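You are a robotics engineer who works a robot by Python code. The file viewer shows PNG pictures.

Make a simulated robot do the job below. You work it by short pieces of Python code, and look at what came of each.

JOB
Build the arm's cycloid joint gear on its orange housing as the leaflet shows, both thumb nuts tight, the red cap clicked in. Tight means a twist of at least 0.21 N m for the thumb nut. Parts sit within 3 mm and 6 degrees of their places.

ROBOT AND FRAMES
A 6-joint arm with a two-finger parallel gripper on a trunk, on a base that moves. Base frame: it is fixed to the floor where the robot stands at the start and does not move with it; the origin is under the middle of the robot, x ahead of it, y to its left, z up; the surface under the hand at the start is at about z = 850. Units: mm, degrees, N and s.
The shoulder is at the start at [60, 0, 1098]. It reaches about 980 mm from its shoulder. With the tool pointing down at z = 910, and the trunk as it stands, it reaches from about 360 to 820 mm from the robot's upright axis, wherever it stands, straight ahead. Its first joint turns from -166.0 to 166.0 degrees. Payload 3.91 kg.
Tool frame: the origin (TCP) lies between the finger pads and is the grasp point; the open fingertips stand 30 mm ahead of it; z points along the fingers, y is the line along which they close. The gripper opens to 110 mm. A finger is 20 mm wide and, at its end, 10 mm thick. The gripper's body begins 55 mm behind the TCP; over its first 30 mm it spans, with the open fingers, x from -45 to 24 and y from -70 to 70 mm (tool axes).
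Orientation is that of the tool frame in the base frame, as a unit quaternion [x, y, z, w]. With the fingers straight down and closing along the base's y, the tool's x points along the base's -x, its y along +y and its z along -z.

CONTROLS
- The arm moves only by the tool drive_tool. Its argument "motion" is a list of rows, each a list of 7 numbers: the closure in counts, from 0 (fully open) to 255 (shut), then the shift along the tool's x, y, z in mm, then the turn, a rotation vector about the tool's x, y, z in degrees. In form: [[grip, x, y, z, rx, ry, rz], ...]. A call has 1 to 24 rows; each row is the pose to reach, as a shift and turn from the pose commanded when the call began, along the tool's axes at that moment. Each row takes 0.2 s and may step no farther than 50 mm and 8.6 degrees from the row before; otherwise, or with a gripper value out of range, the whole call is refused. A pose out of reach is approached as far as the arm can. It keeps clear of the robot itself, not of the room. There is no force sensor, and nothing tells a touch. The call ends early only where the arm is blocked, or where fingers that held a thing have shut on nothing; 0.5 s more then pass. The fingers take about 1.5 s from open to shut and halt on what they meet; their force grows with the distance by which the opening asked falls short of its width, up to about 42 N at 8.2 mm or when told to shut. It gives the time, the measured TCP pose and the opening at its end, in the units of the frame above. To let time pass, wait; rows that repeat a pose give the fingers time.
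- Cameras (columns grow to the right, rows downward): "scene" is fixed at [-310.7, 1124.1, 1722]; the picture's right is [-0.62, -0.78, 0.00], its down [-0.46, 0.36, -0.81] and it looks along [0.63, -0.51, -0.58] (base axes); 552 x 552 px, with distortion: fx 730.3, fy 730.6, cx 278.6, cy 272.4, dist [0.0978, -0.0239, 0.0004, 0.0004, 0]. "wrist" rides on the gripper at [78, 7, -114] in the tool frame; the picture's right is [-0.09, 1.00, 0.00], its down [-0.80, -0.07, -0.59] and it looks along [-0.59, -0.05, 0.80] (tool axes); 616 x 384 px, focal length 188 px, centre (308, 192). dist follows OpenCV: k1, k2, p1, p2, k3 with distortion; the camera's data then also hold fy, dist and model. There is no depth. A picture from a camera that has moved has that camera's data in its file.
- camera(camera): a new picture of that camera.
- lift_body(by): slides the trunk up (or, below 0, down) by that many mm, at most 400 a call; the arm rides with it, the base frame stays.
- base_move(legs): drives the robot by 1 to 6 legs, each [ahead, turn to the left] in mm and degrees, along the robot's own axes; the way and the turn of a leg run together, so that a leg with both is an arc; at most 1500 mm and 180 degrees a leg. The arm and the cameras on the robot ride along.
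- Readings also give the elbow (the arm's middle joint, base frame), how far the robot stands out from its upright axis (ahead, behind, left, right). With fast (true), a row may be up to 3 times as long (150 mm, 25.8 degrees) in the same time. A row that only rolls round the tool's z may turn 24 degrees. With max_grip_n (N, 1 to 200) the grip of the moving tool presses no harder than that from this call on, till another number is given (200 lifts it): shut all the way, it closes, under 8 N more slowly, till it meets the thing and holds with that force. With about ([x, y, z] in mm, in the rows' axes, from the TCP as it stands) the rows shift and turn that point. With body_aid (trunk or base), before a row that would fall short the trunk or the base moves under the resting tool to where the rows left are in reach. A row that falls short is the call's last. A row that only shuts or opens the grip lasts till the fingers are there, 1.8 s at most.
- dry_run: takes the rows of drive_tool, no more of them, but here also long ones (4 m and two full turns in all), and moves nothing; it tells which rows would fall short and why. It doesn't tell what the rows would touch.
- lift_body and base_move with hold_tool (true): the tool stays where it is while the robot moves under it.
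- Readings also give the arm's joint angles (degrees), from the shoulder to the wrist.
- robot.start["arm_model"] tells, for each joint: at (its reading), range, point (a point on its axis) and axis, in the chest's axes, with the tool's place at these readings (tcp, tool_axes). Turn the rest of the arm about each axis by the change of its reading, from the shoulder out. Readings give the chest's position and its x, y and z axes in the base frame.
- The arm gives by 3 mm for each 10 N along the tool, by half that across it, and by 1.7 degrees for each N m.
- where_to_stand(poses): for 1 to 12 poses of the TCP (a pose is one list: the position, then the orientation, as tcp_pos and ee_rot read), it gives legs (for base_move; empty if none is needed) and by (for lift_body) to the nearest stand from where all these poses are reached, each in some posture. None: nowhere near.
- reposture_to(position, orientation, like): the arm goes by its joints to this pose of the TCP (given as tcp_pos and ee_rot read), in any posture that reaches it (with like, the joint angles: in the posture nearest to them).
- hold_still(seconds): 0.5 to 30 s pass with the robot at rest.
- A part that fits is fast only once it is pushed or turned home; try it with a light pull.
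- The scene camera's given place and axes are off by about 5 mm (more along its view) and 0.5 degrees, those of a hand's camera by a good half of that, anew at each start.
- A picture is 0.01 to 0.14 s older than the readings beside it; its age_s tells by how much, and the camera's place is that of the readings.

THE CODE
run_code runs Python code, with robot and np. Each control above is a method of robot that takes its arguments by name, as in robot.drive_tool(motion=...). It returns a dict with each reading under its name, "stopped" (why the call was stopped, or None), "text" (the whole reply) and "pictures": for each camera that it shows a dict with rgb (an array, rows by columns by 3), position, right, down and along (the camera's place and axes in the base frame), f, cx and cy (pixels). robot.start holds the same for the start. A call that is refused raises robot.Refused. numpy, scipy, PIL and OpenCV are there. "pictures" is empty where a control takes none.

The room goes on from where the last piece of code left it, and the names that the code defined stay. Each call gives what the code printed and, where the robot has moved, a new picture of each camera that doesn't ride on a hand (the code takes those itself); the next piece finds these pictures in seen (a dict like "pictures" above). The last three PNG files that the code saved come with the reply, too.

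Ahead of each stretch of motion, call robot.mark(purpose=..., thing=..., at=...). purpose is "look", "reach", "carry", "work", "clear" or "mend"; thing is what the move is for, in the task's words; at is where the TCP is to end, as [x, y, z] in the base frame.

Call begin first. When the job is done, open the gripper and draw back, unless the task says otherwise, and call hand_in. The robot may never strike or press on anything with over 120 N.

Request:
begin()

```text
The code runs in /workdir/runs/start0.
time: 0.0
tcp_pos: [438.1, 30.0, 1127.7]
ee_rot: [0.0, 1.0, 0.0, 0.0]
opening: 109.7
joint angles: [-4.5, 1.1, 0.0, 121.1, 0.0, 57.8, 4.5]
elbow: [108.5, 2.9, 1501.8]
trunk travel left (down, up): [-523.0, 87.0]
robot x, y, heading: [-0.9, -1.3, 0.0]
stands out: [484.0, 260.0, 264.0, 263.0]
chest position: [0.3, 0.7, 1098.3]
chest axes: [[1.0, 0.0, -0.0001], [0.0, 1.0, 0.0], [0.0001, 0.0, 1.0]]
at 0 s; pictures: scene
```

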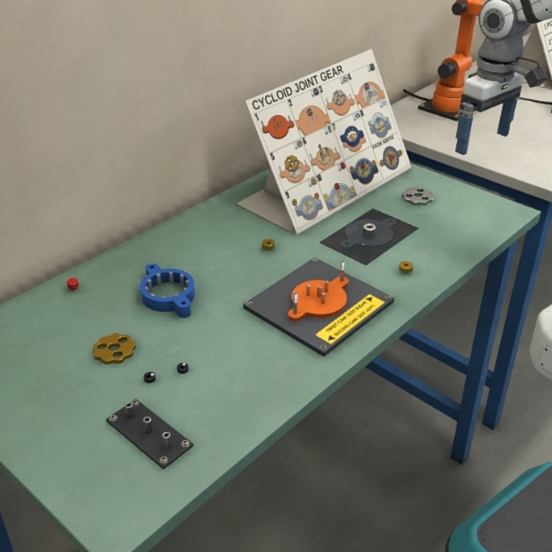

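```python
from PIL import Image
import cv2, json
print({k:v for k,v in robot.start.items() if k not in('pictures',)})
s=robot.camera(camera='scene'); w=robot.camera(camera='wrist')
print(s['text']); print(w['text'])
S=s['pictures']['scene']; W=w['pictures']['wrist']
print({k:v for k,v in S.items() if k!='rgb'}); print({k:v for k,v in W.items() if k!='rgb'})
Image.fromarray(S['rgb']).resize((1656,1656),Image.LANCZOS).save('s.png')
Image.fromarray(W['rgb']).resize((1848,1152),Image.LANCZOS).save('w.png')
Image.fromarray(S['rgb'][40:240,235:425]).resize((1520,1600),Image.LANCZOS).save('l.png')
```

```text
{'stopped': None, 'text': 'time: 0.0\ntcp_pos: [438.1, 30.0, 1127.7]\nee_rot: [0.0, 1.0, 0.0, 0.0]\nopening: 109.7\njoint angles: [-4.5, 1.1, 0.0, 121.1, 0.0, 57.8, 4.5]\nelbow: [108.5, 2.9, 1501.8]\ntrunk travel left (down, up): [-523.0, 87.0]\nrobot x, y, heading: [-0.9, -1.3, 0.0]\nstands out: [484.0, 260.0, 264.0, 263.0]\nchest position: [0.3, 0.7, 1098.3]\nchest axes: [[1.0, 0.0, -0.0001], [0.0, 1.0, 0.0], [0.0001, 0.0, 1.0]]', 'time': 0.0, 'tcp_pos': [438.1, 30.0, 1127.7], 'ee_rot': [0.0, 1.0, 0.0, 0.0], 'opening': 109.7, 'joint angles': [-4.5, 1.1, 0.0, 121.1, 0.0, 57.8, 4.5], 'elbow': [108.5, 2.9, 1501.8], 'trunk travel left (down, up)': [-523.0, 87.0], 'robot x, y, heading': [-0.9, -1.3, 0.0], 'stands out': [484.0, 260.0, 264.0, 263.0], 'chest position': [0.3, 0.7, 1098.3], 'chest axes': [[1.0, 0.0, -0.0001], [0.0, 1.0, 0.0], [0.0001, 0.0, 1.0]], 'arm_model': {'at': [-4.54, 1.1, 0.0, 121.09, 0.0, 57.81, 4.54], 'range': [[-164.0, 164.0], [-84.0, 118.0], [0.0, 0.0], [2.0, 147.0], [-164.0, 164.0], [-115.0, 115.0], [-172.0, 172.0]], 'point': [[59.9, 0.0, -159.8], [59.9, 0.0, 0.2], [62.2, 0.1, 120.1], [105.2, 3.6, 399.4], [225.2, 13.1, 368.3], [437.5, 29.9, 234.3], [437.5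, 29.9, 164.3]], 'axis': [[0.0001, 0.0, -1.0], [-0.0791, 0.9969, 0.0], [0.0, 0.0, 0.0], [-0.0791, 0.9969, 0.0], [0.8437, 0.067, -0.5326], [-0.0792, 0.9969, 0.0], [0.0001, 0.0, -1.0]], 'slides': [False, False, False, False, False, False, False], 'tcp': [437.5, 29.9, 29.3], 'tool_axes': [[-1.0, -0.0001, -0.0001], [-0.0001, 1.0, 0.0], [0.0001, 0.0, -1.0]]}}
taken
taken
{'position': array([-310.7, 1124.1, 1722. ]), 'right': array([-0.6239, -0.7815,  0.    ]), 'down': array([-0.4562,  0.3642, -0.812 ]), 'along': array([ 0.6346, -0.5066, -0.5837]), 'f': 730.3, 'cx': 278.6, 'cy': 272.4, 'fy': 730.6, 'dist': array([ 0.0978, -0.0239,  0.0004,  0.0004,  0.    ]), 'model': 'radial', 'age_s': 0.047}
{'position': array([ 358.9,   38.1, 1240.9]), 'right': array([8.760e-02, 9.961e-01, 2.000e-04]), 'down': array([ 0.8007, -0.0705,  0.5949]), 'along': array([ 0.5926, -0.0519, -0.8038]), 'f': 187.8, 'cx': 308.0, 'cy': 192.0, 'age_s': 0.031}
at 0 s; pictures: s.png, w.png, l.png
```

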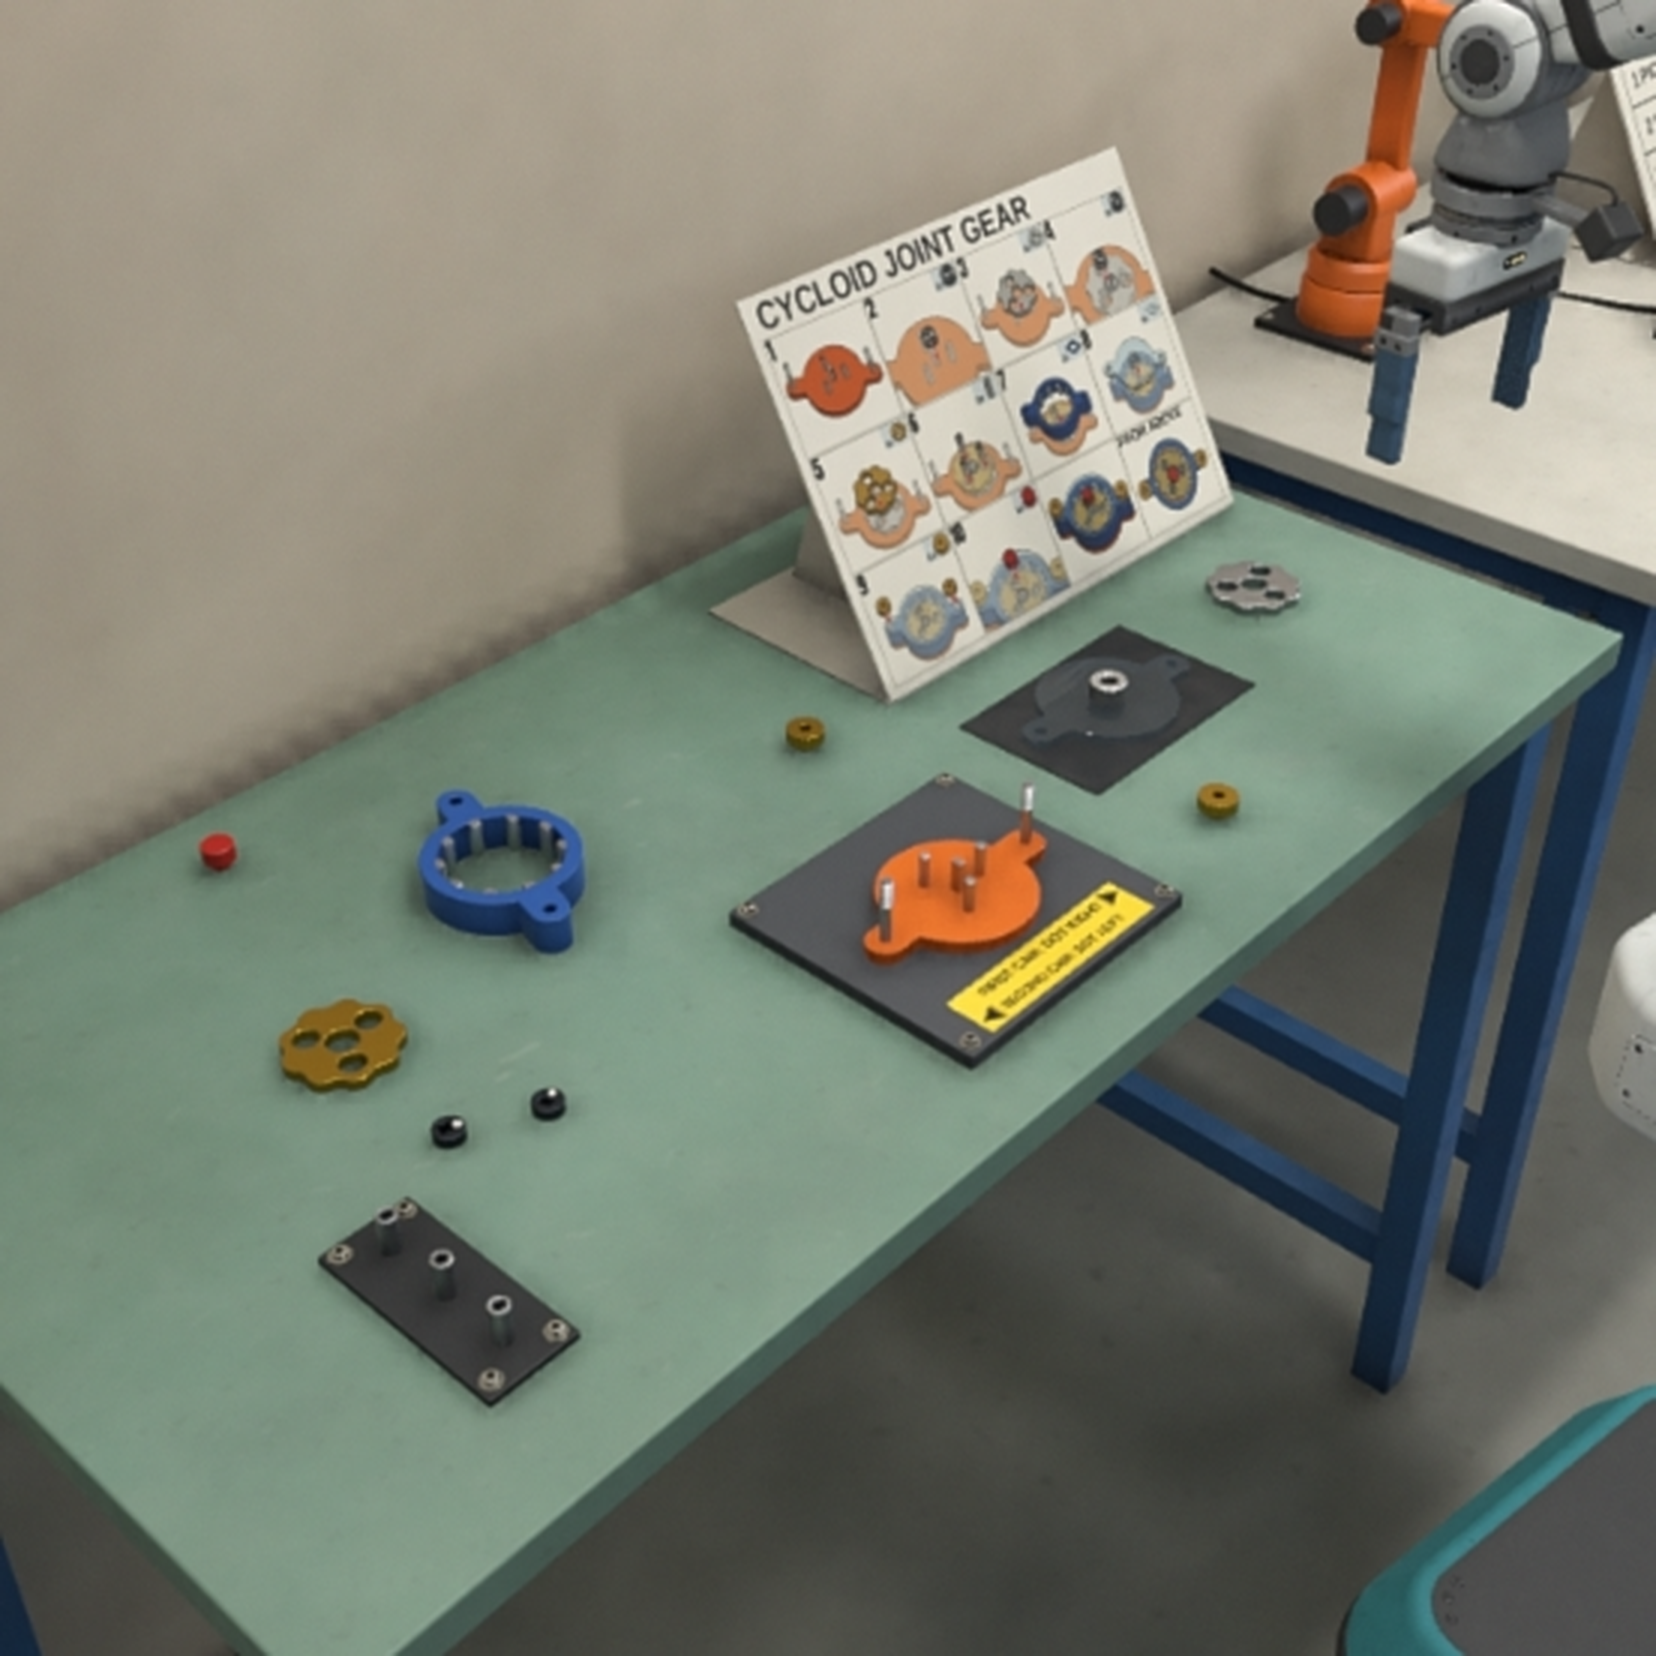

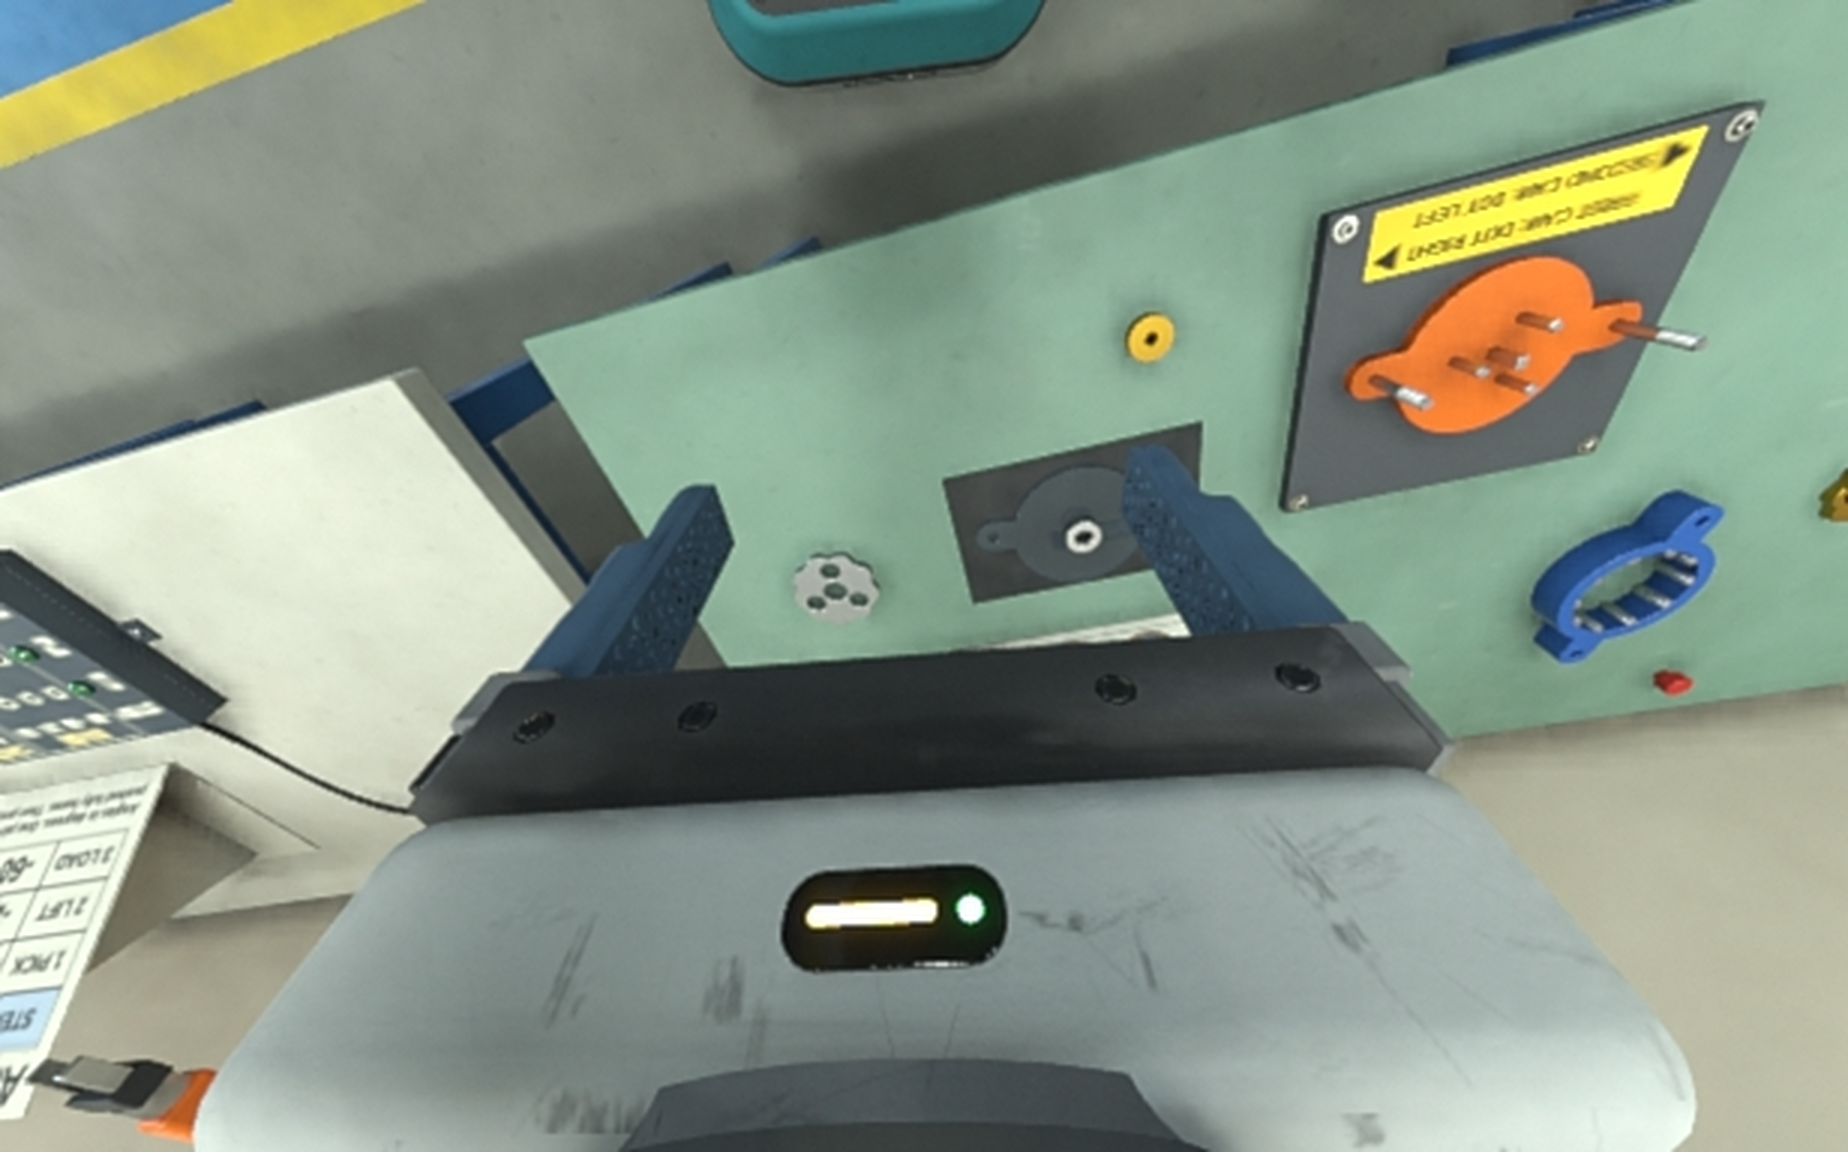

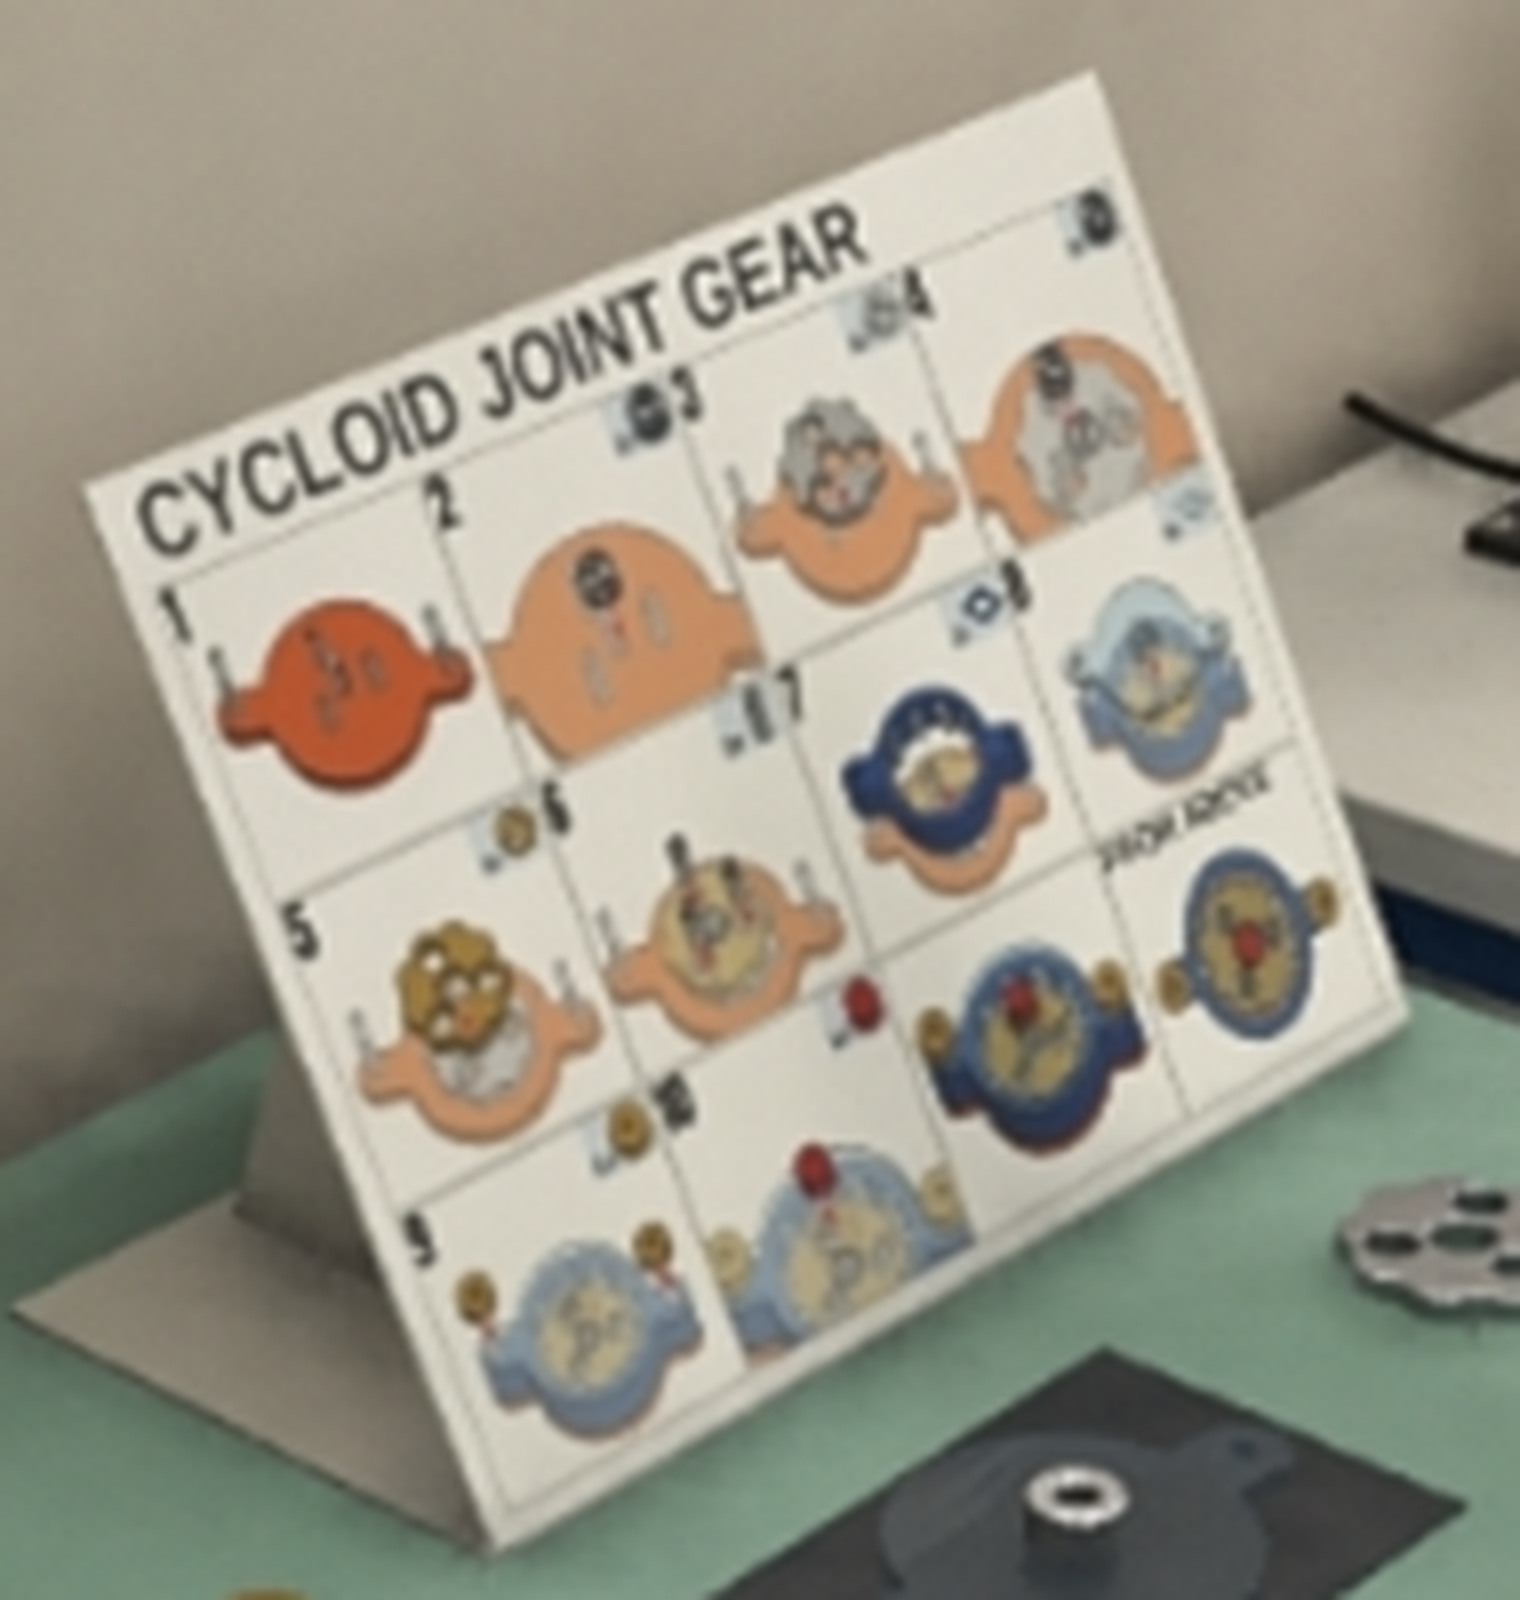

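```python
from scipy.spatial.transform import Rotation as R
from scipy.optimize import least_squares
np.set_printoptions(precision=2,suppress=True,linewidth=160)
def Kd(P):
    K=np.array([[P['f'],0,P['cx']],[0,P.get('fy',P['f']),P['cy']],[0,0,1.]])
    return K,np.array(P.get('dist',np.zeros(5)),float)
def axes(P):
    A=np.array([P['right'],P['down'],P['along']],float)
    u,_,vt=np.linalg.svd(A); return u@vt
def proj(P,X):
    X=np.atleast_2d(np.array(X,float)); K,d=Kd(P)
    c=(X-P['position'])@axes(P).T
    x=c[:,0]/c[:,2]; y=c[:,1]/c[:,2]; r2=x*x+y*y
    g=1+d[0]*r2+d[1]*r2*r2
    xd=x*g+2*d[2]*x*y+d[3]*(r2+2*x*x); yd=y*g+d[2]*(r2+2*y*y)+2*d[3]*x*y
    return np.c_[K[0,0]*xd+K[0,2],K[1,1]*yd+K[1,2]]
def ray(P,uv):
    K,d=Kd(P); n=cv2.undistortPoints(np.array(uv,float).reshape(-1,1,2),K,d).reshape(-1,2)
    v=np.c_[n,np.ones(len(n))]@axes(P); return v/np.linalg.norm(v,axis=1)[:,None]
def onz(P,uv,z):
    v=ray(P,uv); t=(z-P['position'][2])/v[:,2]; return (P['position']+v*t[:,None]).squeeze()
def tri(obs):
    A=np.zeros((3,3)); b=np.zeros(3)
    for P,uv in obs:
        v=ray(P,uv)[0]; M=np.eye(3)-np.outer(v,v); A+=M; b+=M@P['position']
    X=np.linalg.solve(A,b); return X,[ (proj(P,X)[0]-uv).round(2) for P,uv in obs]
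def ortho(P,c,half,z,res=0.25):
    # top view: up = +x, left = +y
    hx,hy=(half,half) if np.isscalar(half) else half
    xs=c[0]+hx-(np.arange(int(2*hx/res))+.5)*res; ys=c[1]+hy-(np.arange(int(2*hy/res))+.5)*res
    X,Y=np.meshgrid(xs,ys,indexing='ij')
    uv=proj(P,np.c_[X.ravel(),Y.ravel(),np.full(X.size,z)]).reshape(*X.shape,2).astype(np.float32)
    return cv2.remap(P['rgb'],uv[...,0],uv[...,1],cv2.INTER_CUBIC)
def crop(P,c,h,sc=10,grid=True):
    hx,hy=(h,h) if np.isscalar(h) else h
    u0=int(round(c[0]))-hx; v0=int(round(c[1]))-hy
    us=u0+(np.arange(2*hx*sc))/sc; vs=v0+np.arange(2*hy*sc)/sc
    U,V=np.meshgrid(us,vs)
    im=cv2.remap(P['rgb'],U.astype(np.float32),V.astype(np.float32),cv2.INTER_CUBIC)
    if grid:
        for u in range(u0,u0+2*hx):
            if u%10==0:
                cv2.line(im,((u-u0)*sc,0),((u-u0)*sc,12),(255,0,255),1); cv2.putText(im,str(u),((u-u0)*sc+2,24),0,0.45,(255,0,255),1)
        for v in range(v0,v0+2*hy):
            if v%10==0:
                cv2.line(im,(0,(v-v0)*sc),(12,(v-v0)*sc),(255,0,255),1); cv2.putText(im,str(v),(14,(v-v0)*sc+4),0,0.45,(255,0,255),1)
    return im,(u0,v0,sc)
def save(im,n): Image.fromarray(im).save(n)
S0,W0=S,W
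f3=lambda p:(np.array(p)+.5)/3-.5
pairs={'nutA':((1218,795),(1151,338)),'coverhub':((1108,681),(1083,536)),'silver':((1254,583),(836,591)),'studR':((1028,787),(1426,402)),'studL':((886,884),(1698,342)),
'scr1':((1165,890),(1346,229)),'scr2':((970,1040),(1742,124)),'scr3':((748,909),(1589,444)),'scr4':((946,779),(1298,502)),'cap':((218,845),(1677,683)),'shaft':((958,862),(1524,361))}
for k,(a,b) in pairs.items(): print(k,*tri([(S,f3(a)),(W,f3(b))]))
for k,p,z in [('cam1',(548,1098),858),('cam2',(449,1126),858),('brass',(343,1041),856),('sl1',(387,1215),880),('sl2',(441,1259),880),('sl3',(499,1305),880),('ringe1',(456,800),872),('ringe2',(549,908),872),('leafBL',(890,700),850),('leafBR',(1233,500),850)]:
    print(k,onz(S,f3(p),z))
save(ortho(S,(560,400),(380,700),852,0.8),'o.png')
s2=robot.camera(camera='scene')['pictures']['scene']; print(np.abs(s2['rgb'].astype(int)-S['rgb']).mean())
```

```text
nutA [464.77 172.27 874.38] [array([2.63, 1.69]), array([1.23, 3.17])]
coverhub [604.24 139.59 881.08] [array([2.15, 2.34]), array([0.92, 2.83])]
silver [647.16 -59.9  871.43] [array([2.05, 1.97]), array([0.89, 2.45])]
studR [500.04 316.82 923.79] [array([2.07, 2.14]), array([1.02, 3.11])]
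studL [479.34 450.8  922.47] [array([2.18, 2.41]), array([1.16, 3.38])]
scr1 [415.42 272.93 872.68] [array([2.55, 1.64]), array([1.02, 3.33])]
scr2 [386.24 462.35 870.26] [array([2.86, 2.24]), array([0.88, 4.08])]
scr3 [564.82 491.36 870.18] [array([2.08, 2.65]), array([1.04, 2.83])]
scr4 [594.6  301.05 870.72] [array([2.09, 2.52]), array([0.92, 2.82])]
cap [827.92 721.59 872.75] [array([1.56, 3.3 ]), array([1.14, 2.46])]
shaft [489.6  383.4  901.34] [array([2.28, 2.33]), array([1.06, 3.26])]
cam1 [517.46 674.43 858.  ]
cam2 [532.95 729.97 858.  ]
brass [636.67 740.85 856.  ]
sl1 [473.76 798.92 880.  ]
sl2 [429.22 792.62 880.  ]
sl3 [384.2  785.66 880.  ]
ringe1 [789.05 572.91 872.  ]
ringe2 [650.67 587.83 872.  ]
leafBL [729.41 243.6  850.  ]
leafBR [ 789.05 -184.2   850.  ]
0.8006929129034517
at 0 s; pictures: o.png
```

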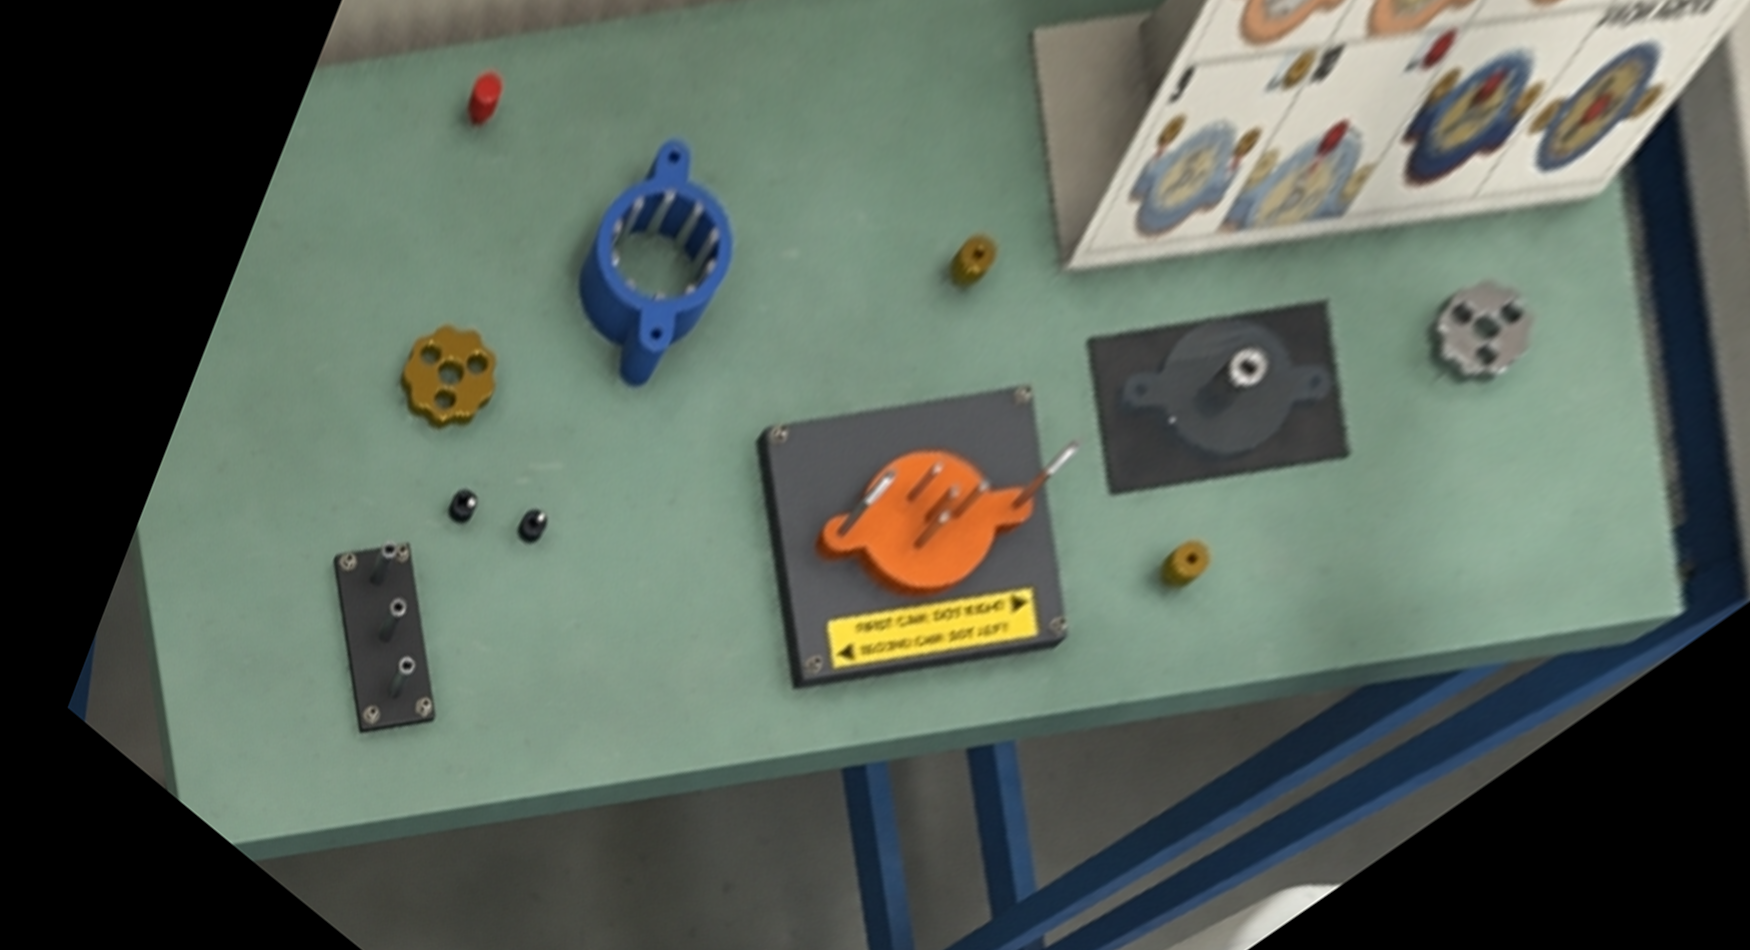

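```python
def Rd(yaw): return R.from_euler('z',yaw,degrees=True)*R.from_quat([0,1,0,0])
pts=[(490,383,900),(490,383,1010),(647,-65,885),(838,725,885),(474,799,900),(384,786,900),(465,172,885),(720,580,890),(637,741,885),(479,451,980)]
print(robot.where_to_stand(poses=[list(p)+list(Rd(10).as_quat()) for p in pts])['text'])
for z in (700,800,900,1000): print(z,onz(S,[(530,345),(552,305),(552,380)],z).round())
for z in (200,300,400): print(z,onz(W,f3([(715,0),(780,82),(990,65),(1040,0)]),z).round(), onz(S,f3([(1345,1640),(1620,1395)]),z).round())
print(onz(S,f3([(1620,635),(380,1656)]),858))
acc=np.mean([robot.camera(camera='scene')['pictures']['scene']['rgb'].astype(float) for i in range(6)],0)
src=f3([(738,300),(1116,147),(1233,503),(890,700)]).astype(np.float32)
H=cv2.getPerspectiveTransform(np.float32([(0,0),(1800,0),(1800,1350),(0,1350)]),src)
im=cv2.warpPerspective(acc.astype(np.float32),H,(1800,1350),flags=cv2.INTER_LANCZOS4|cv2.WARP_INVERSE_MAP)
im=im+0.8*(im-cv2.GaussianBlur(im,(0,0),10))
save(np.clip(im,0,255).astype(np.uint8),'l.png')
save(crop(W,(505,118),(70,45),12)[0],'w.png')
```

```text
legs: [[0.0, 59.0], [437.3, 0.0], [0.0, -89.0]]
by: -200.0
700 [[ 271.  -11.  700.]
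 [ 323. -162.  700.]
 [ 182.   43.  700.]]
800 [[214. 100. 800.]
 [261. -36. 800.]
 [134. 149. 800.]]
900 [[157. 211. 900.]
 [199.  90. 900.]
 [ 86. 255. 900.]]
1000 [[ 100.  322. 1000.]
 [ 137.  216. 1000.]
 [  38.  360. 1000.]]
200 [[ 167. -220.  200.]
 [ 254. -155.  200.]
 [ 262.  136.  200.]
 [ 205.  203.  200.]] [[ 249.  175.  200.]
 [ 260. -193.  200.]]
300 [[ 186. -196.  300.]
 [ 264. -137.  300.]
 [ 271.  127.  300.]
 [ 219.  187.  300.]] [[ 212.  237.  300.]
 [ 223. -107.  300.]]
400 [[ 204. -171.  400.]
 [ 274. -118.  400.]
 [ 281.  118.  400.]
 [ 234.  171.  400.]] [[175. 300. 400.]
 [185. -20. 400.]]
[[ 445.25 -234.69  858.  ]
 [ 263.95  920.4   858.  ]]
at 0 s; pictures: scene, l.png, w.png
```

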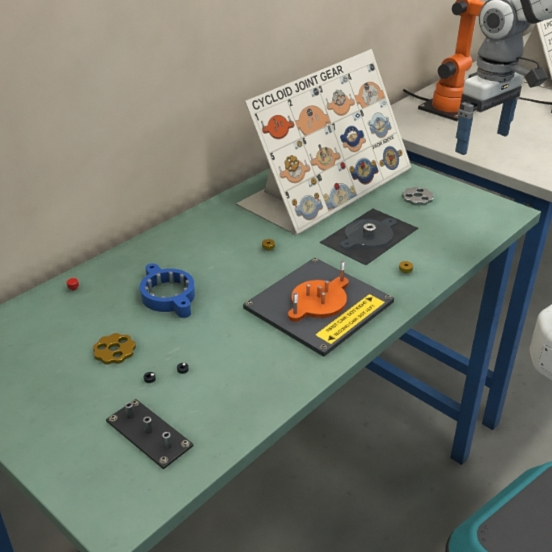

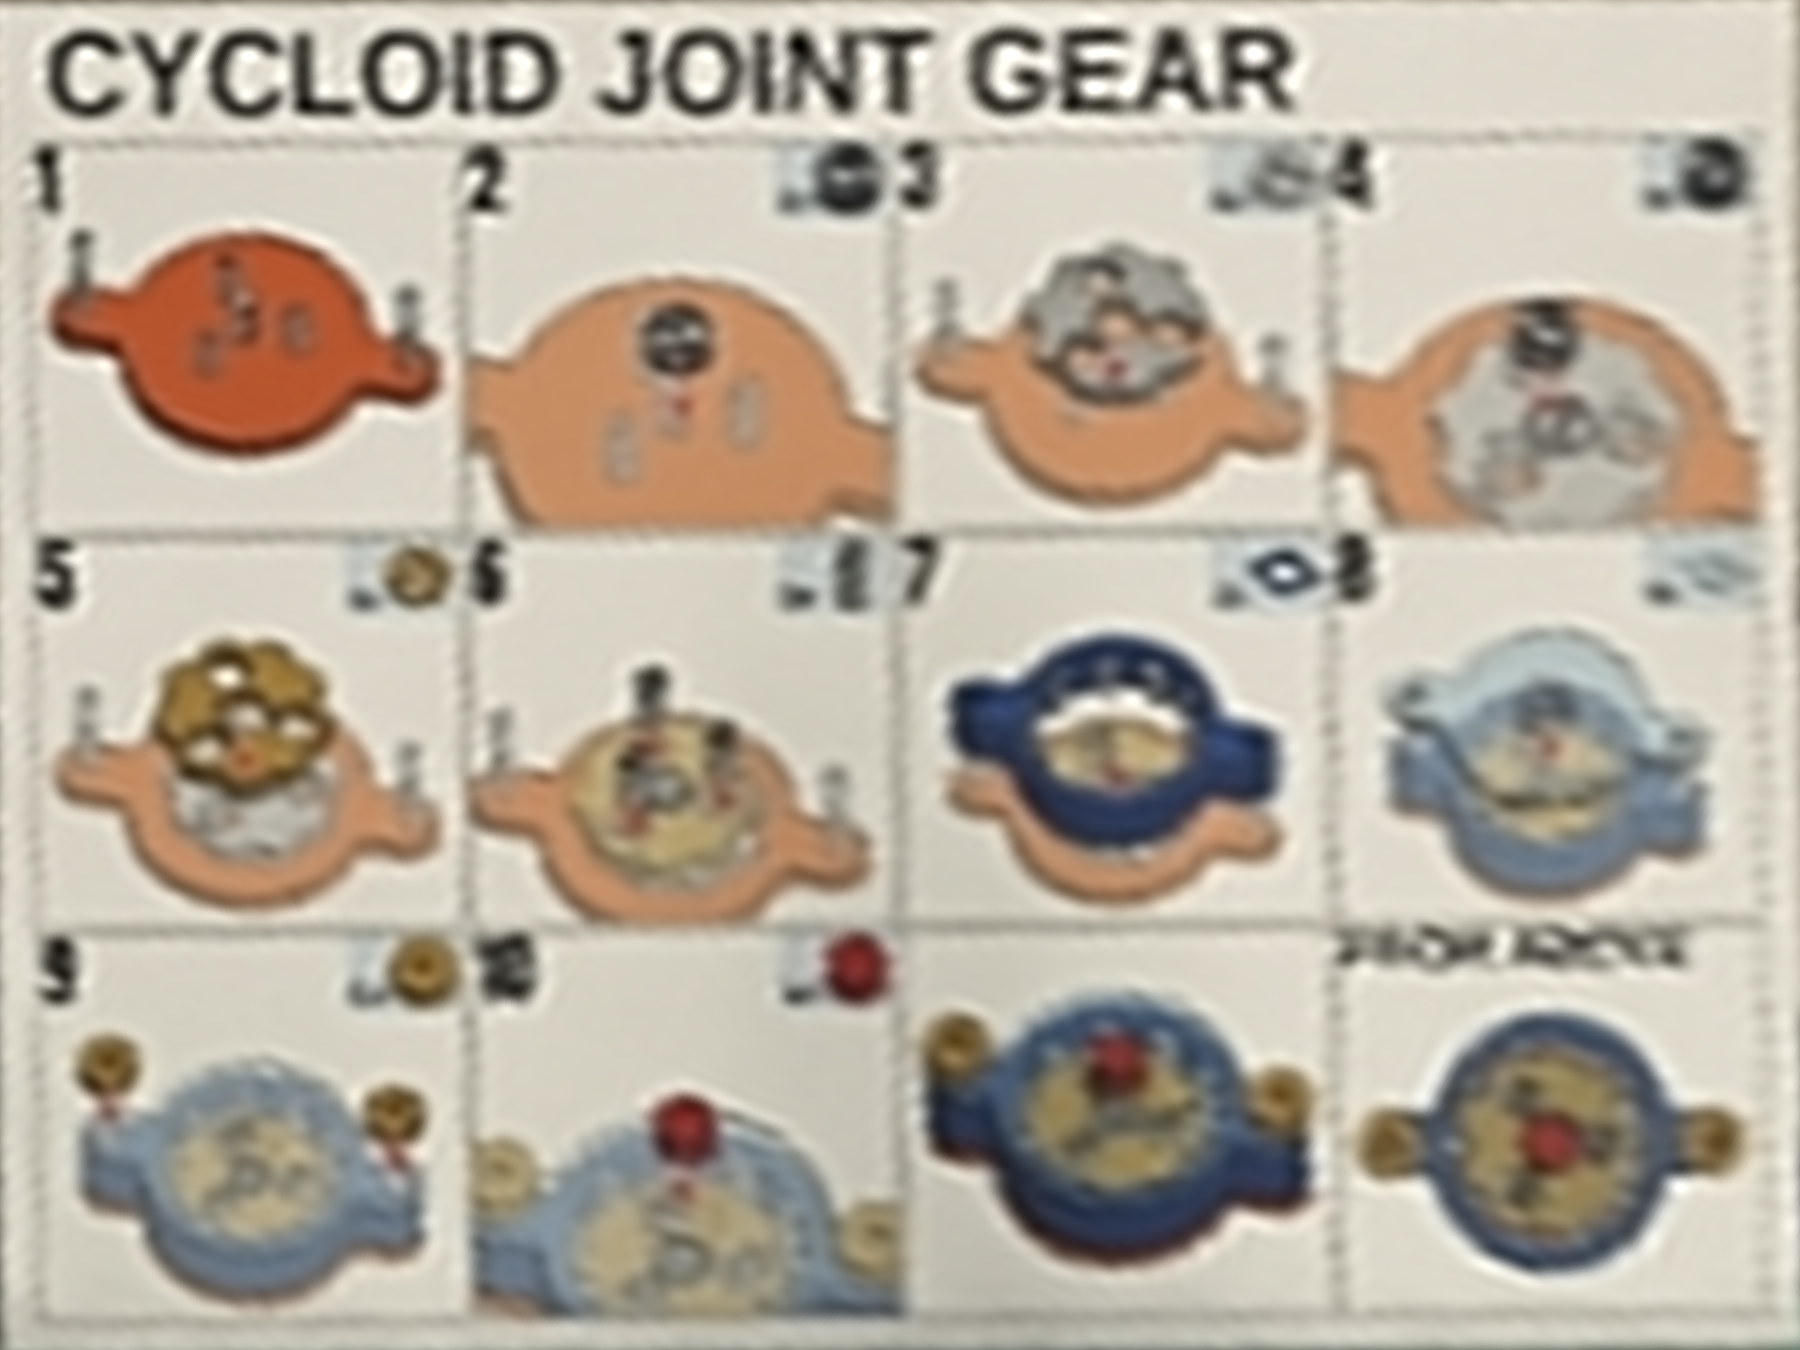

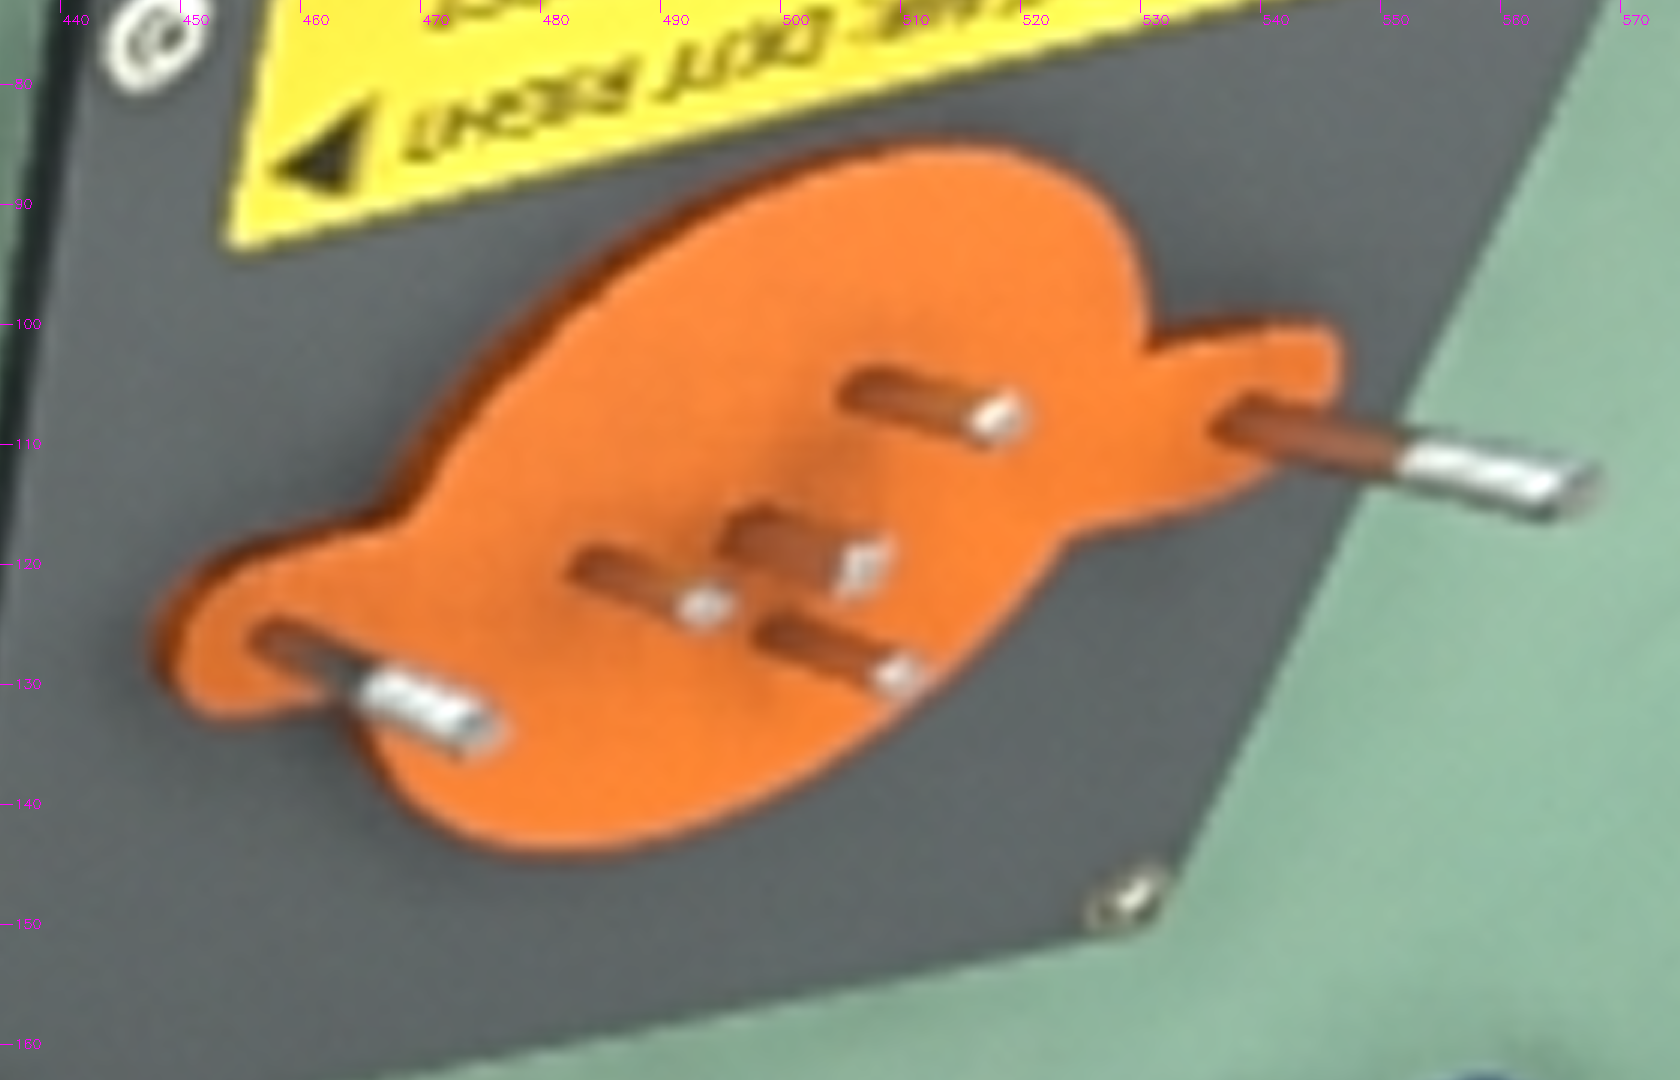

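```python
robot.mark(purpose='reach',thing='first cam',at=[480,637,1128])
r=robot.base_move(legs=[[0,77.3],[436,0],[0,-55]])
print(r['text'])
LOG=[dict(name='start',r=robot.start,W=W0,S=S0)]
def snap(name,r,n=4):
    ws=[robot.camera(camera='wrist')['pictures']['wrist'] for i in range(n+1)][1:]
    ss=[robot.camera(camera='scene')['pictures']['scene'] for i in range(n)]
    w=dict(ws[-1]); w['rgb']=np.mean([x['rgb'] for x in ws],0).round().astype(np.uint8)
    s=dict(ss[-1]); s['rgb']=np.mean([x['rgb'] for x in ss],0).round().astype(np.uint8)
    LOG.append(dict(name=name,r=r,W=w,S=s,cmd=(CMD['p'].copy(),CMD['R']) if 'CMD' in globals() else None)); return w,s
W,S=snap('stand',r)
print({k:v for k,v in W.items() if k!='rgb'})
def big(P,n,k=3): Image.fromarray(P['rgb']).resize((P['rgb'].shape[1]*k,P['rgb'].shape[0]*k),Image.LANCZOS).save(n)
big(W,'w.png')
```

```text
time: 9.8
tcp_pos: [495.2, 631.5, 1127.3]
ee_rot: [-0.183, 0.983, 0.001, 0.0]
opening: 109.7
joint angles: [-4.4, 1.1, 0.0, 121.1, 0.1, 57.8, 4.4]
elbow: [194.0, 487.3, 1498.4]
trunk travel left (down, up): [-523.0, 87.0]
robot x, y, heading: [96.7, 445.9, 21.0]
stands out: [484.0, 260.0, 264.0, 263.0]
chest position: [98.0, 446.2, 1098.4]
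chest axes: [[0.9327, 0.3606, -0.0002], [-0.3606, 0.9327, 0.0], [0.0002, 0.0001, 1.0]]
{'position': array([ 419.6,  610.6, 1241.8]), 'right': array([-0.28,  0.96,  0.  ]), 'down': array([0.77, 0.22, 0.59]), 'along': array([ 0.57,  0.17, -0.8 ]), 'f': 187.8, 'cx': 308.0, 'cy': 192.0, 'age_s': 0.037}
at 10 s; pictures: scene, w.png
```

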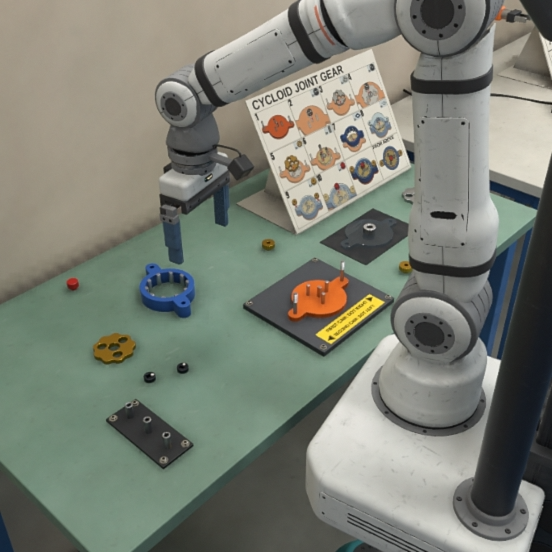

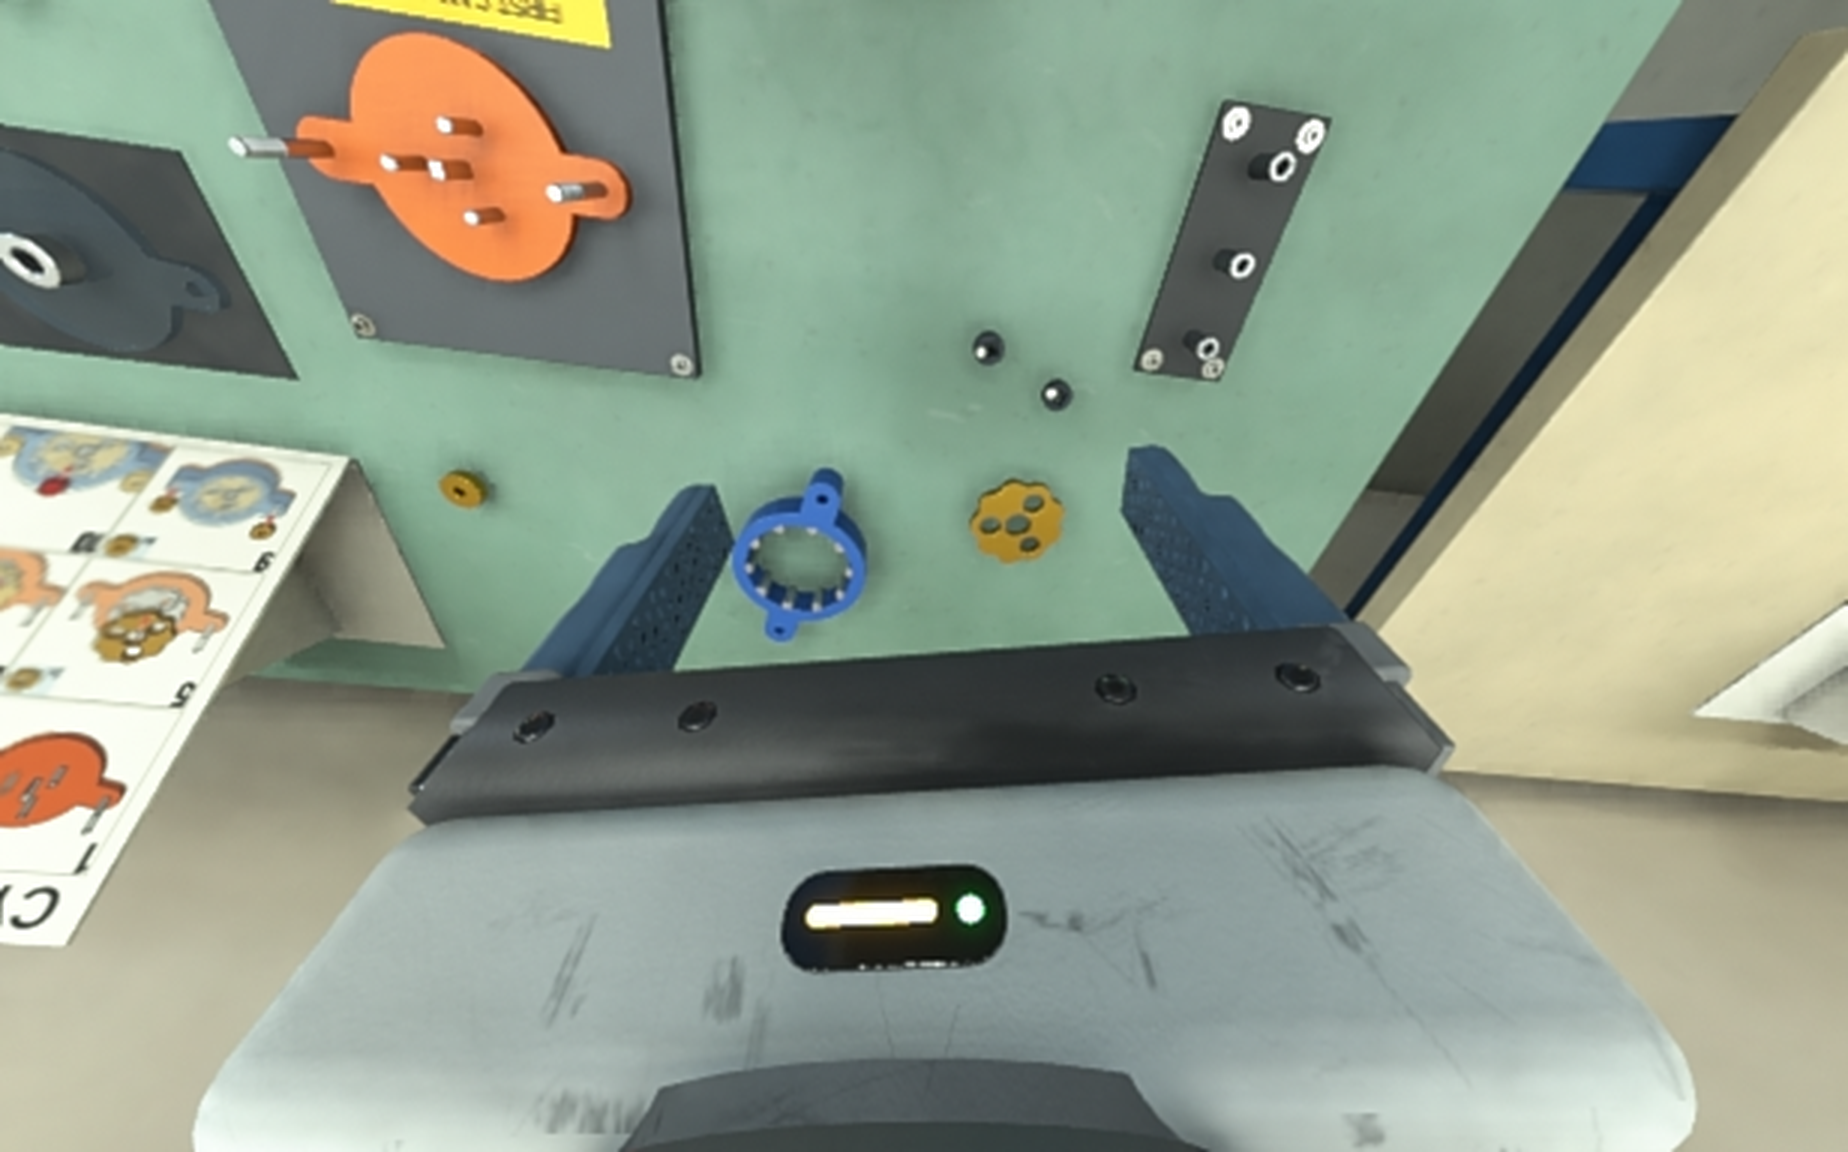

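```python
def toolpose(r): return np.array(r['tcp_pos'],float),R.from_quat(r['ee_rot'])
for L in LOG:
    p,Rr=toolpose(L['r']); print(Rr.inv().apply(L['W']['position']-p), np.array2string(axes(L['W'])@Rr.as_matrix(),precision=4))
AM=robot.start['arm_model']
def fk(r,chest=None):
    q=np.array(r['joint angles'])-np.array(AM['at'])
    p=np.array(AM['tcp']); M=np.array(AM['tool_axes']).T
    for i in reversed(range(7)):
        a=np.array(AM['axis'][i])
        if np.linalg.norm(a)<.5: continue
        Q=R.from_rotvec(a/np.linalg.norm(a)*np.radians(q[i])); o=np.array(AM['point'][i])
        p=Q.apply(p-o)+o; M=Q.as_matrix()@M
    C=np.array(r['chest axes']).T
    return C@p+np.array(r['chest position']),R.from_matrix(C@M)
print(fk(r)[0],fk(r)[1].as_quat().round(4))
A0=axes(W0)@R.from_quat([0,1,0,0]).as_matrix()
T0=np.array([78.3,7.3,-114.])
WT=dict(position=T0,right=A0[0],down=A0[1],along=A0[2],f=187.8,cx=307.5,cy=191.5,rgb=W['rgb'])
print(proj(WT,[(10,-54.85,30),(-10,-54.85,30),(10,54.85,30),(-10,54.85,30),(10,-64.85,30),(10,64.85,30),(0,0,30)]))
a=crop(W,(225,185),(35,35),12)[0]; b=crop(W,(395,175),(35,35),12)[0]
save(np.hstack([a,b]),'w.png')
save(crop(W,(145,55),(72,45),12)[0],'w2.png')
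save(crop(W,(365,105),(75,75),10)[0],'w3.png')
```

```text
[  79.2    8.1 -113.2] [[-0.0876  0.9962 -0.0002]
 [-0.8007 -0.0705 -0.5949]
 [-0.5926 -0.0519  0.8038]]
[  78.01    7.93 -114.51] [[-0.088   0.9961 -0.0002]
 [-0.801  -0.0709 -0.5944]
 [-0.5921 -0.0522  0.8042]]
[ 495.52  631.28 1127.55] [-0.18  0.98  0.   -0.  ]
[[241.59 160.18]
 [248.07 179.9 ]
 [372.62 149.57]
 [369.95 170.73]
 [230.11 161.11]
 [385.05 148.56]
 [306.99 165.55]]
at 10 s; pictures: w.png, w2.png, w3.png
```

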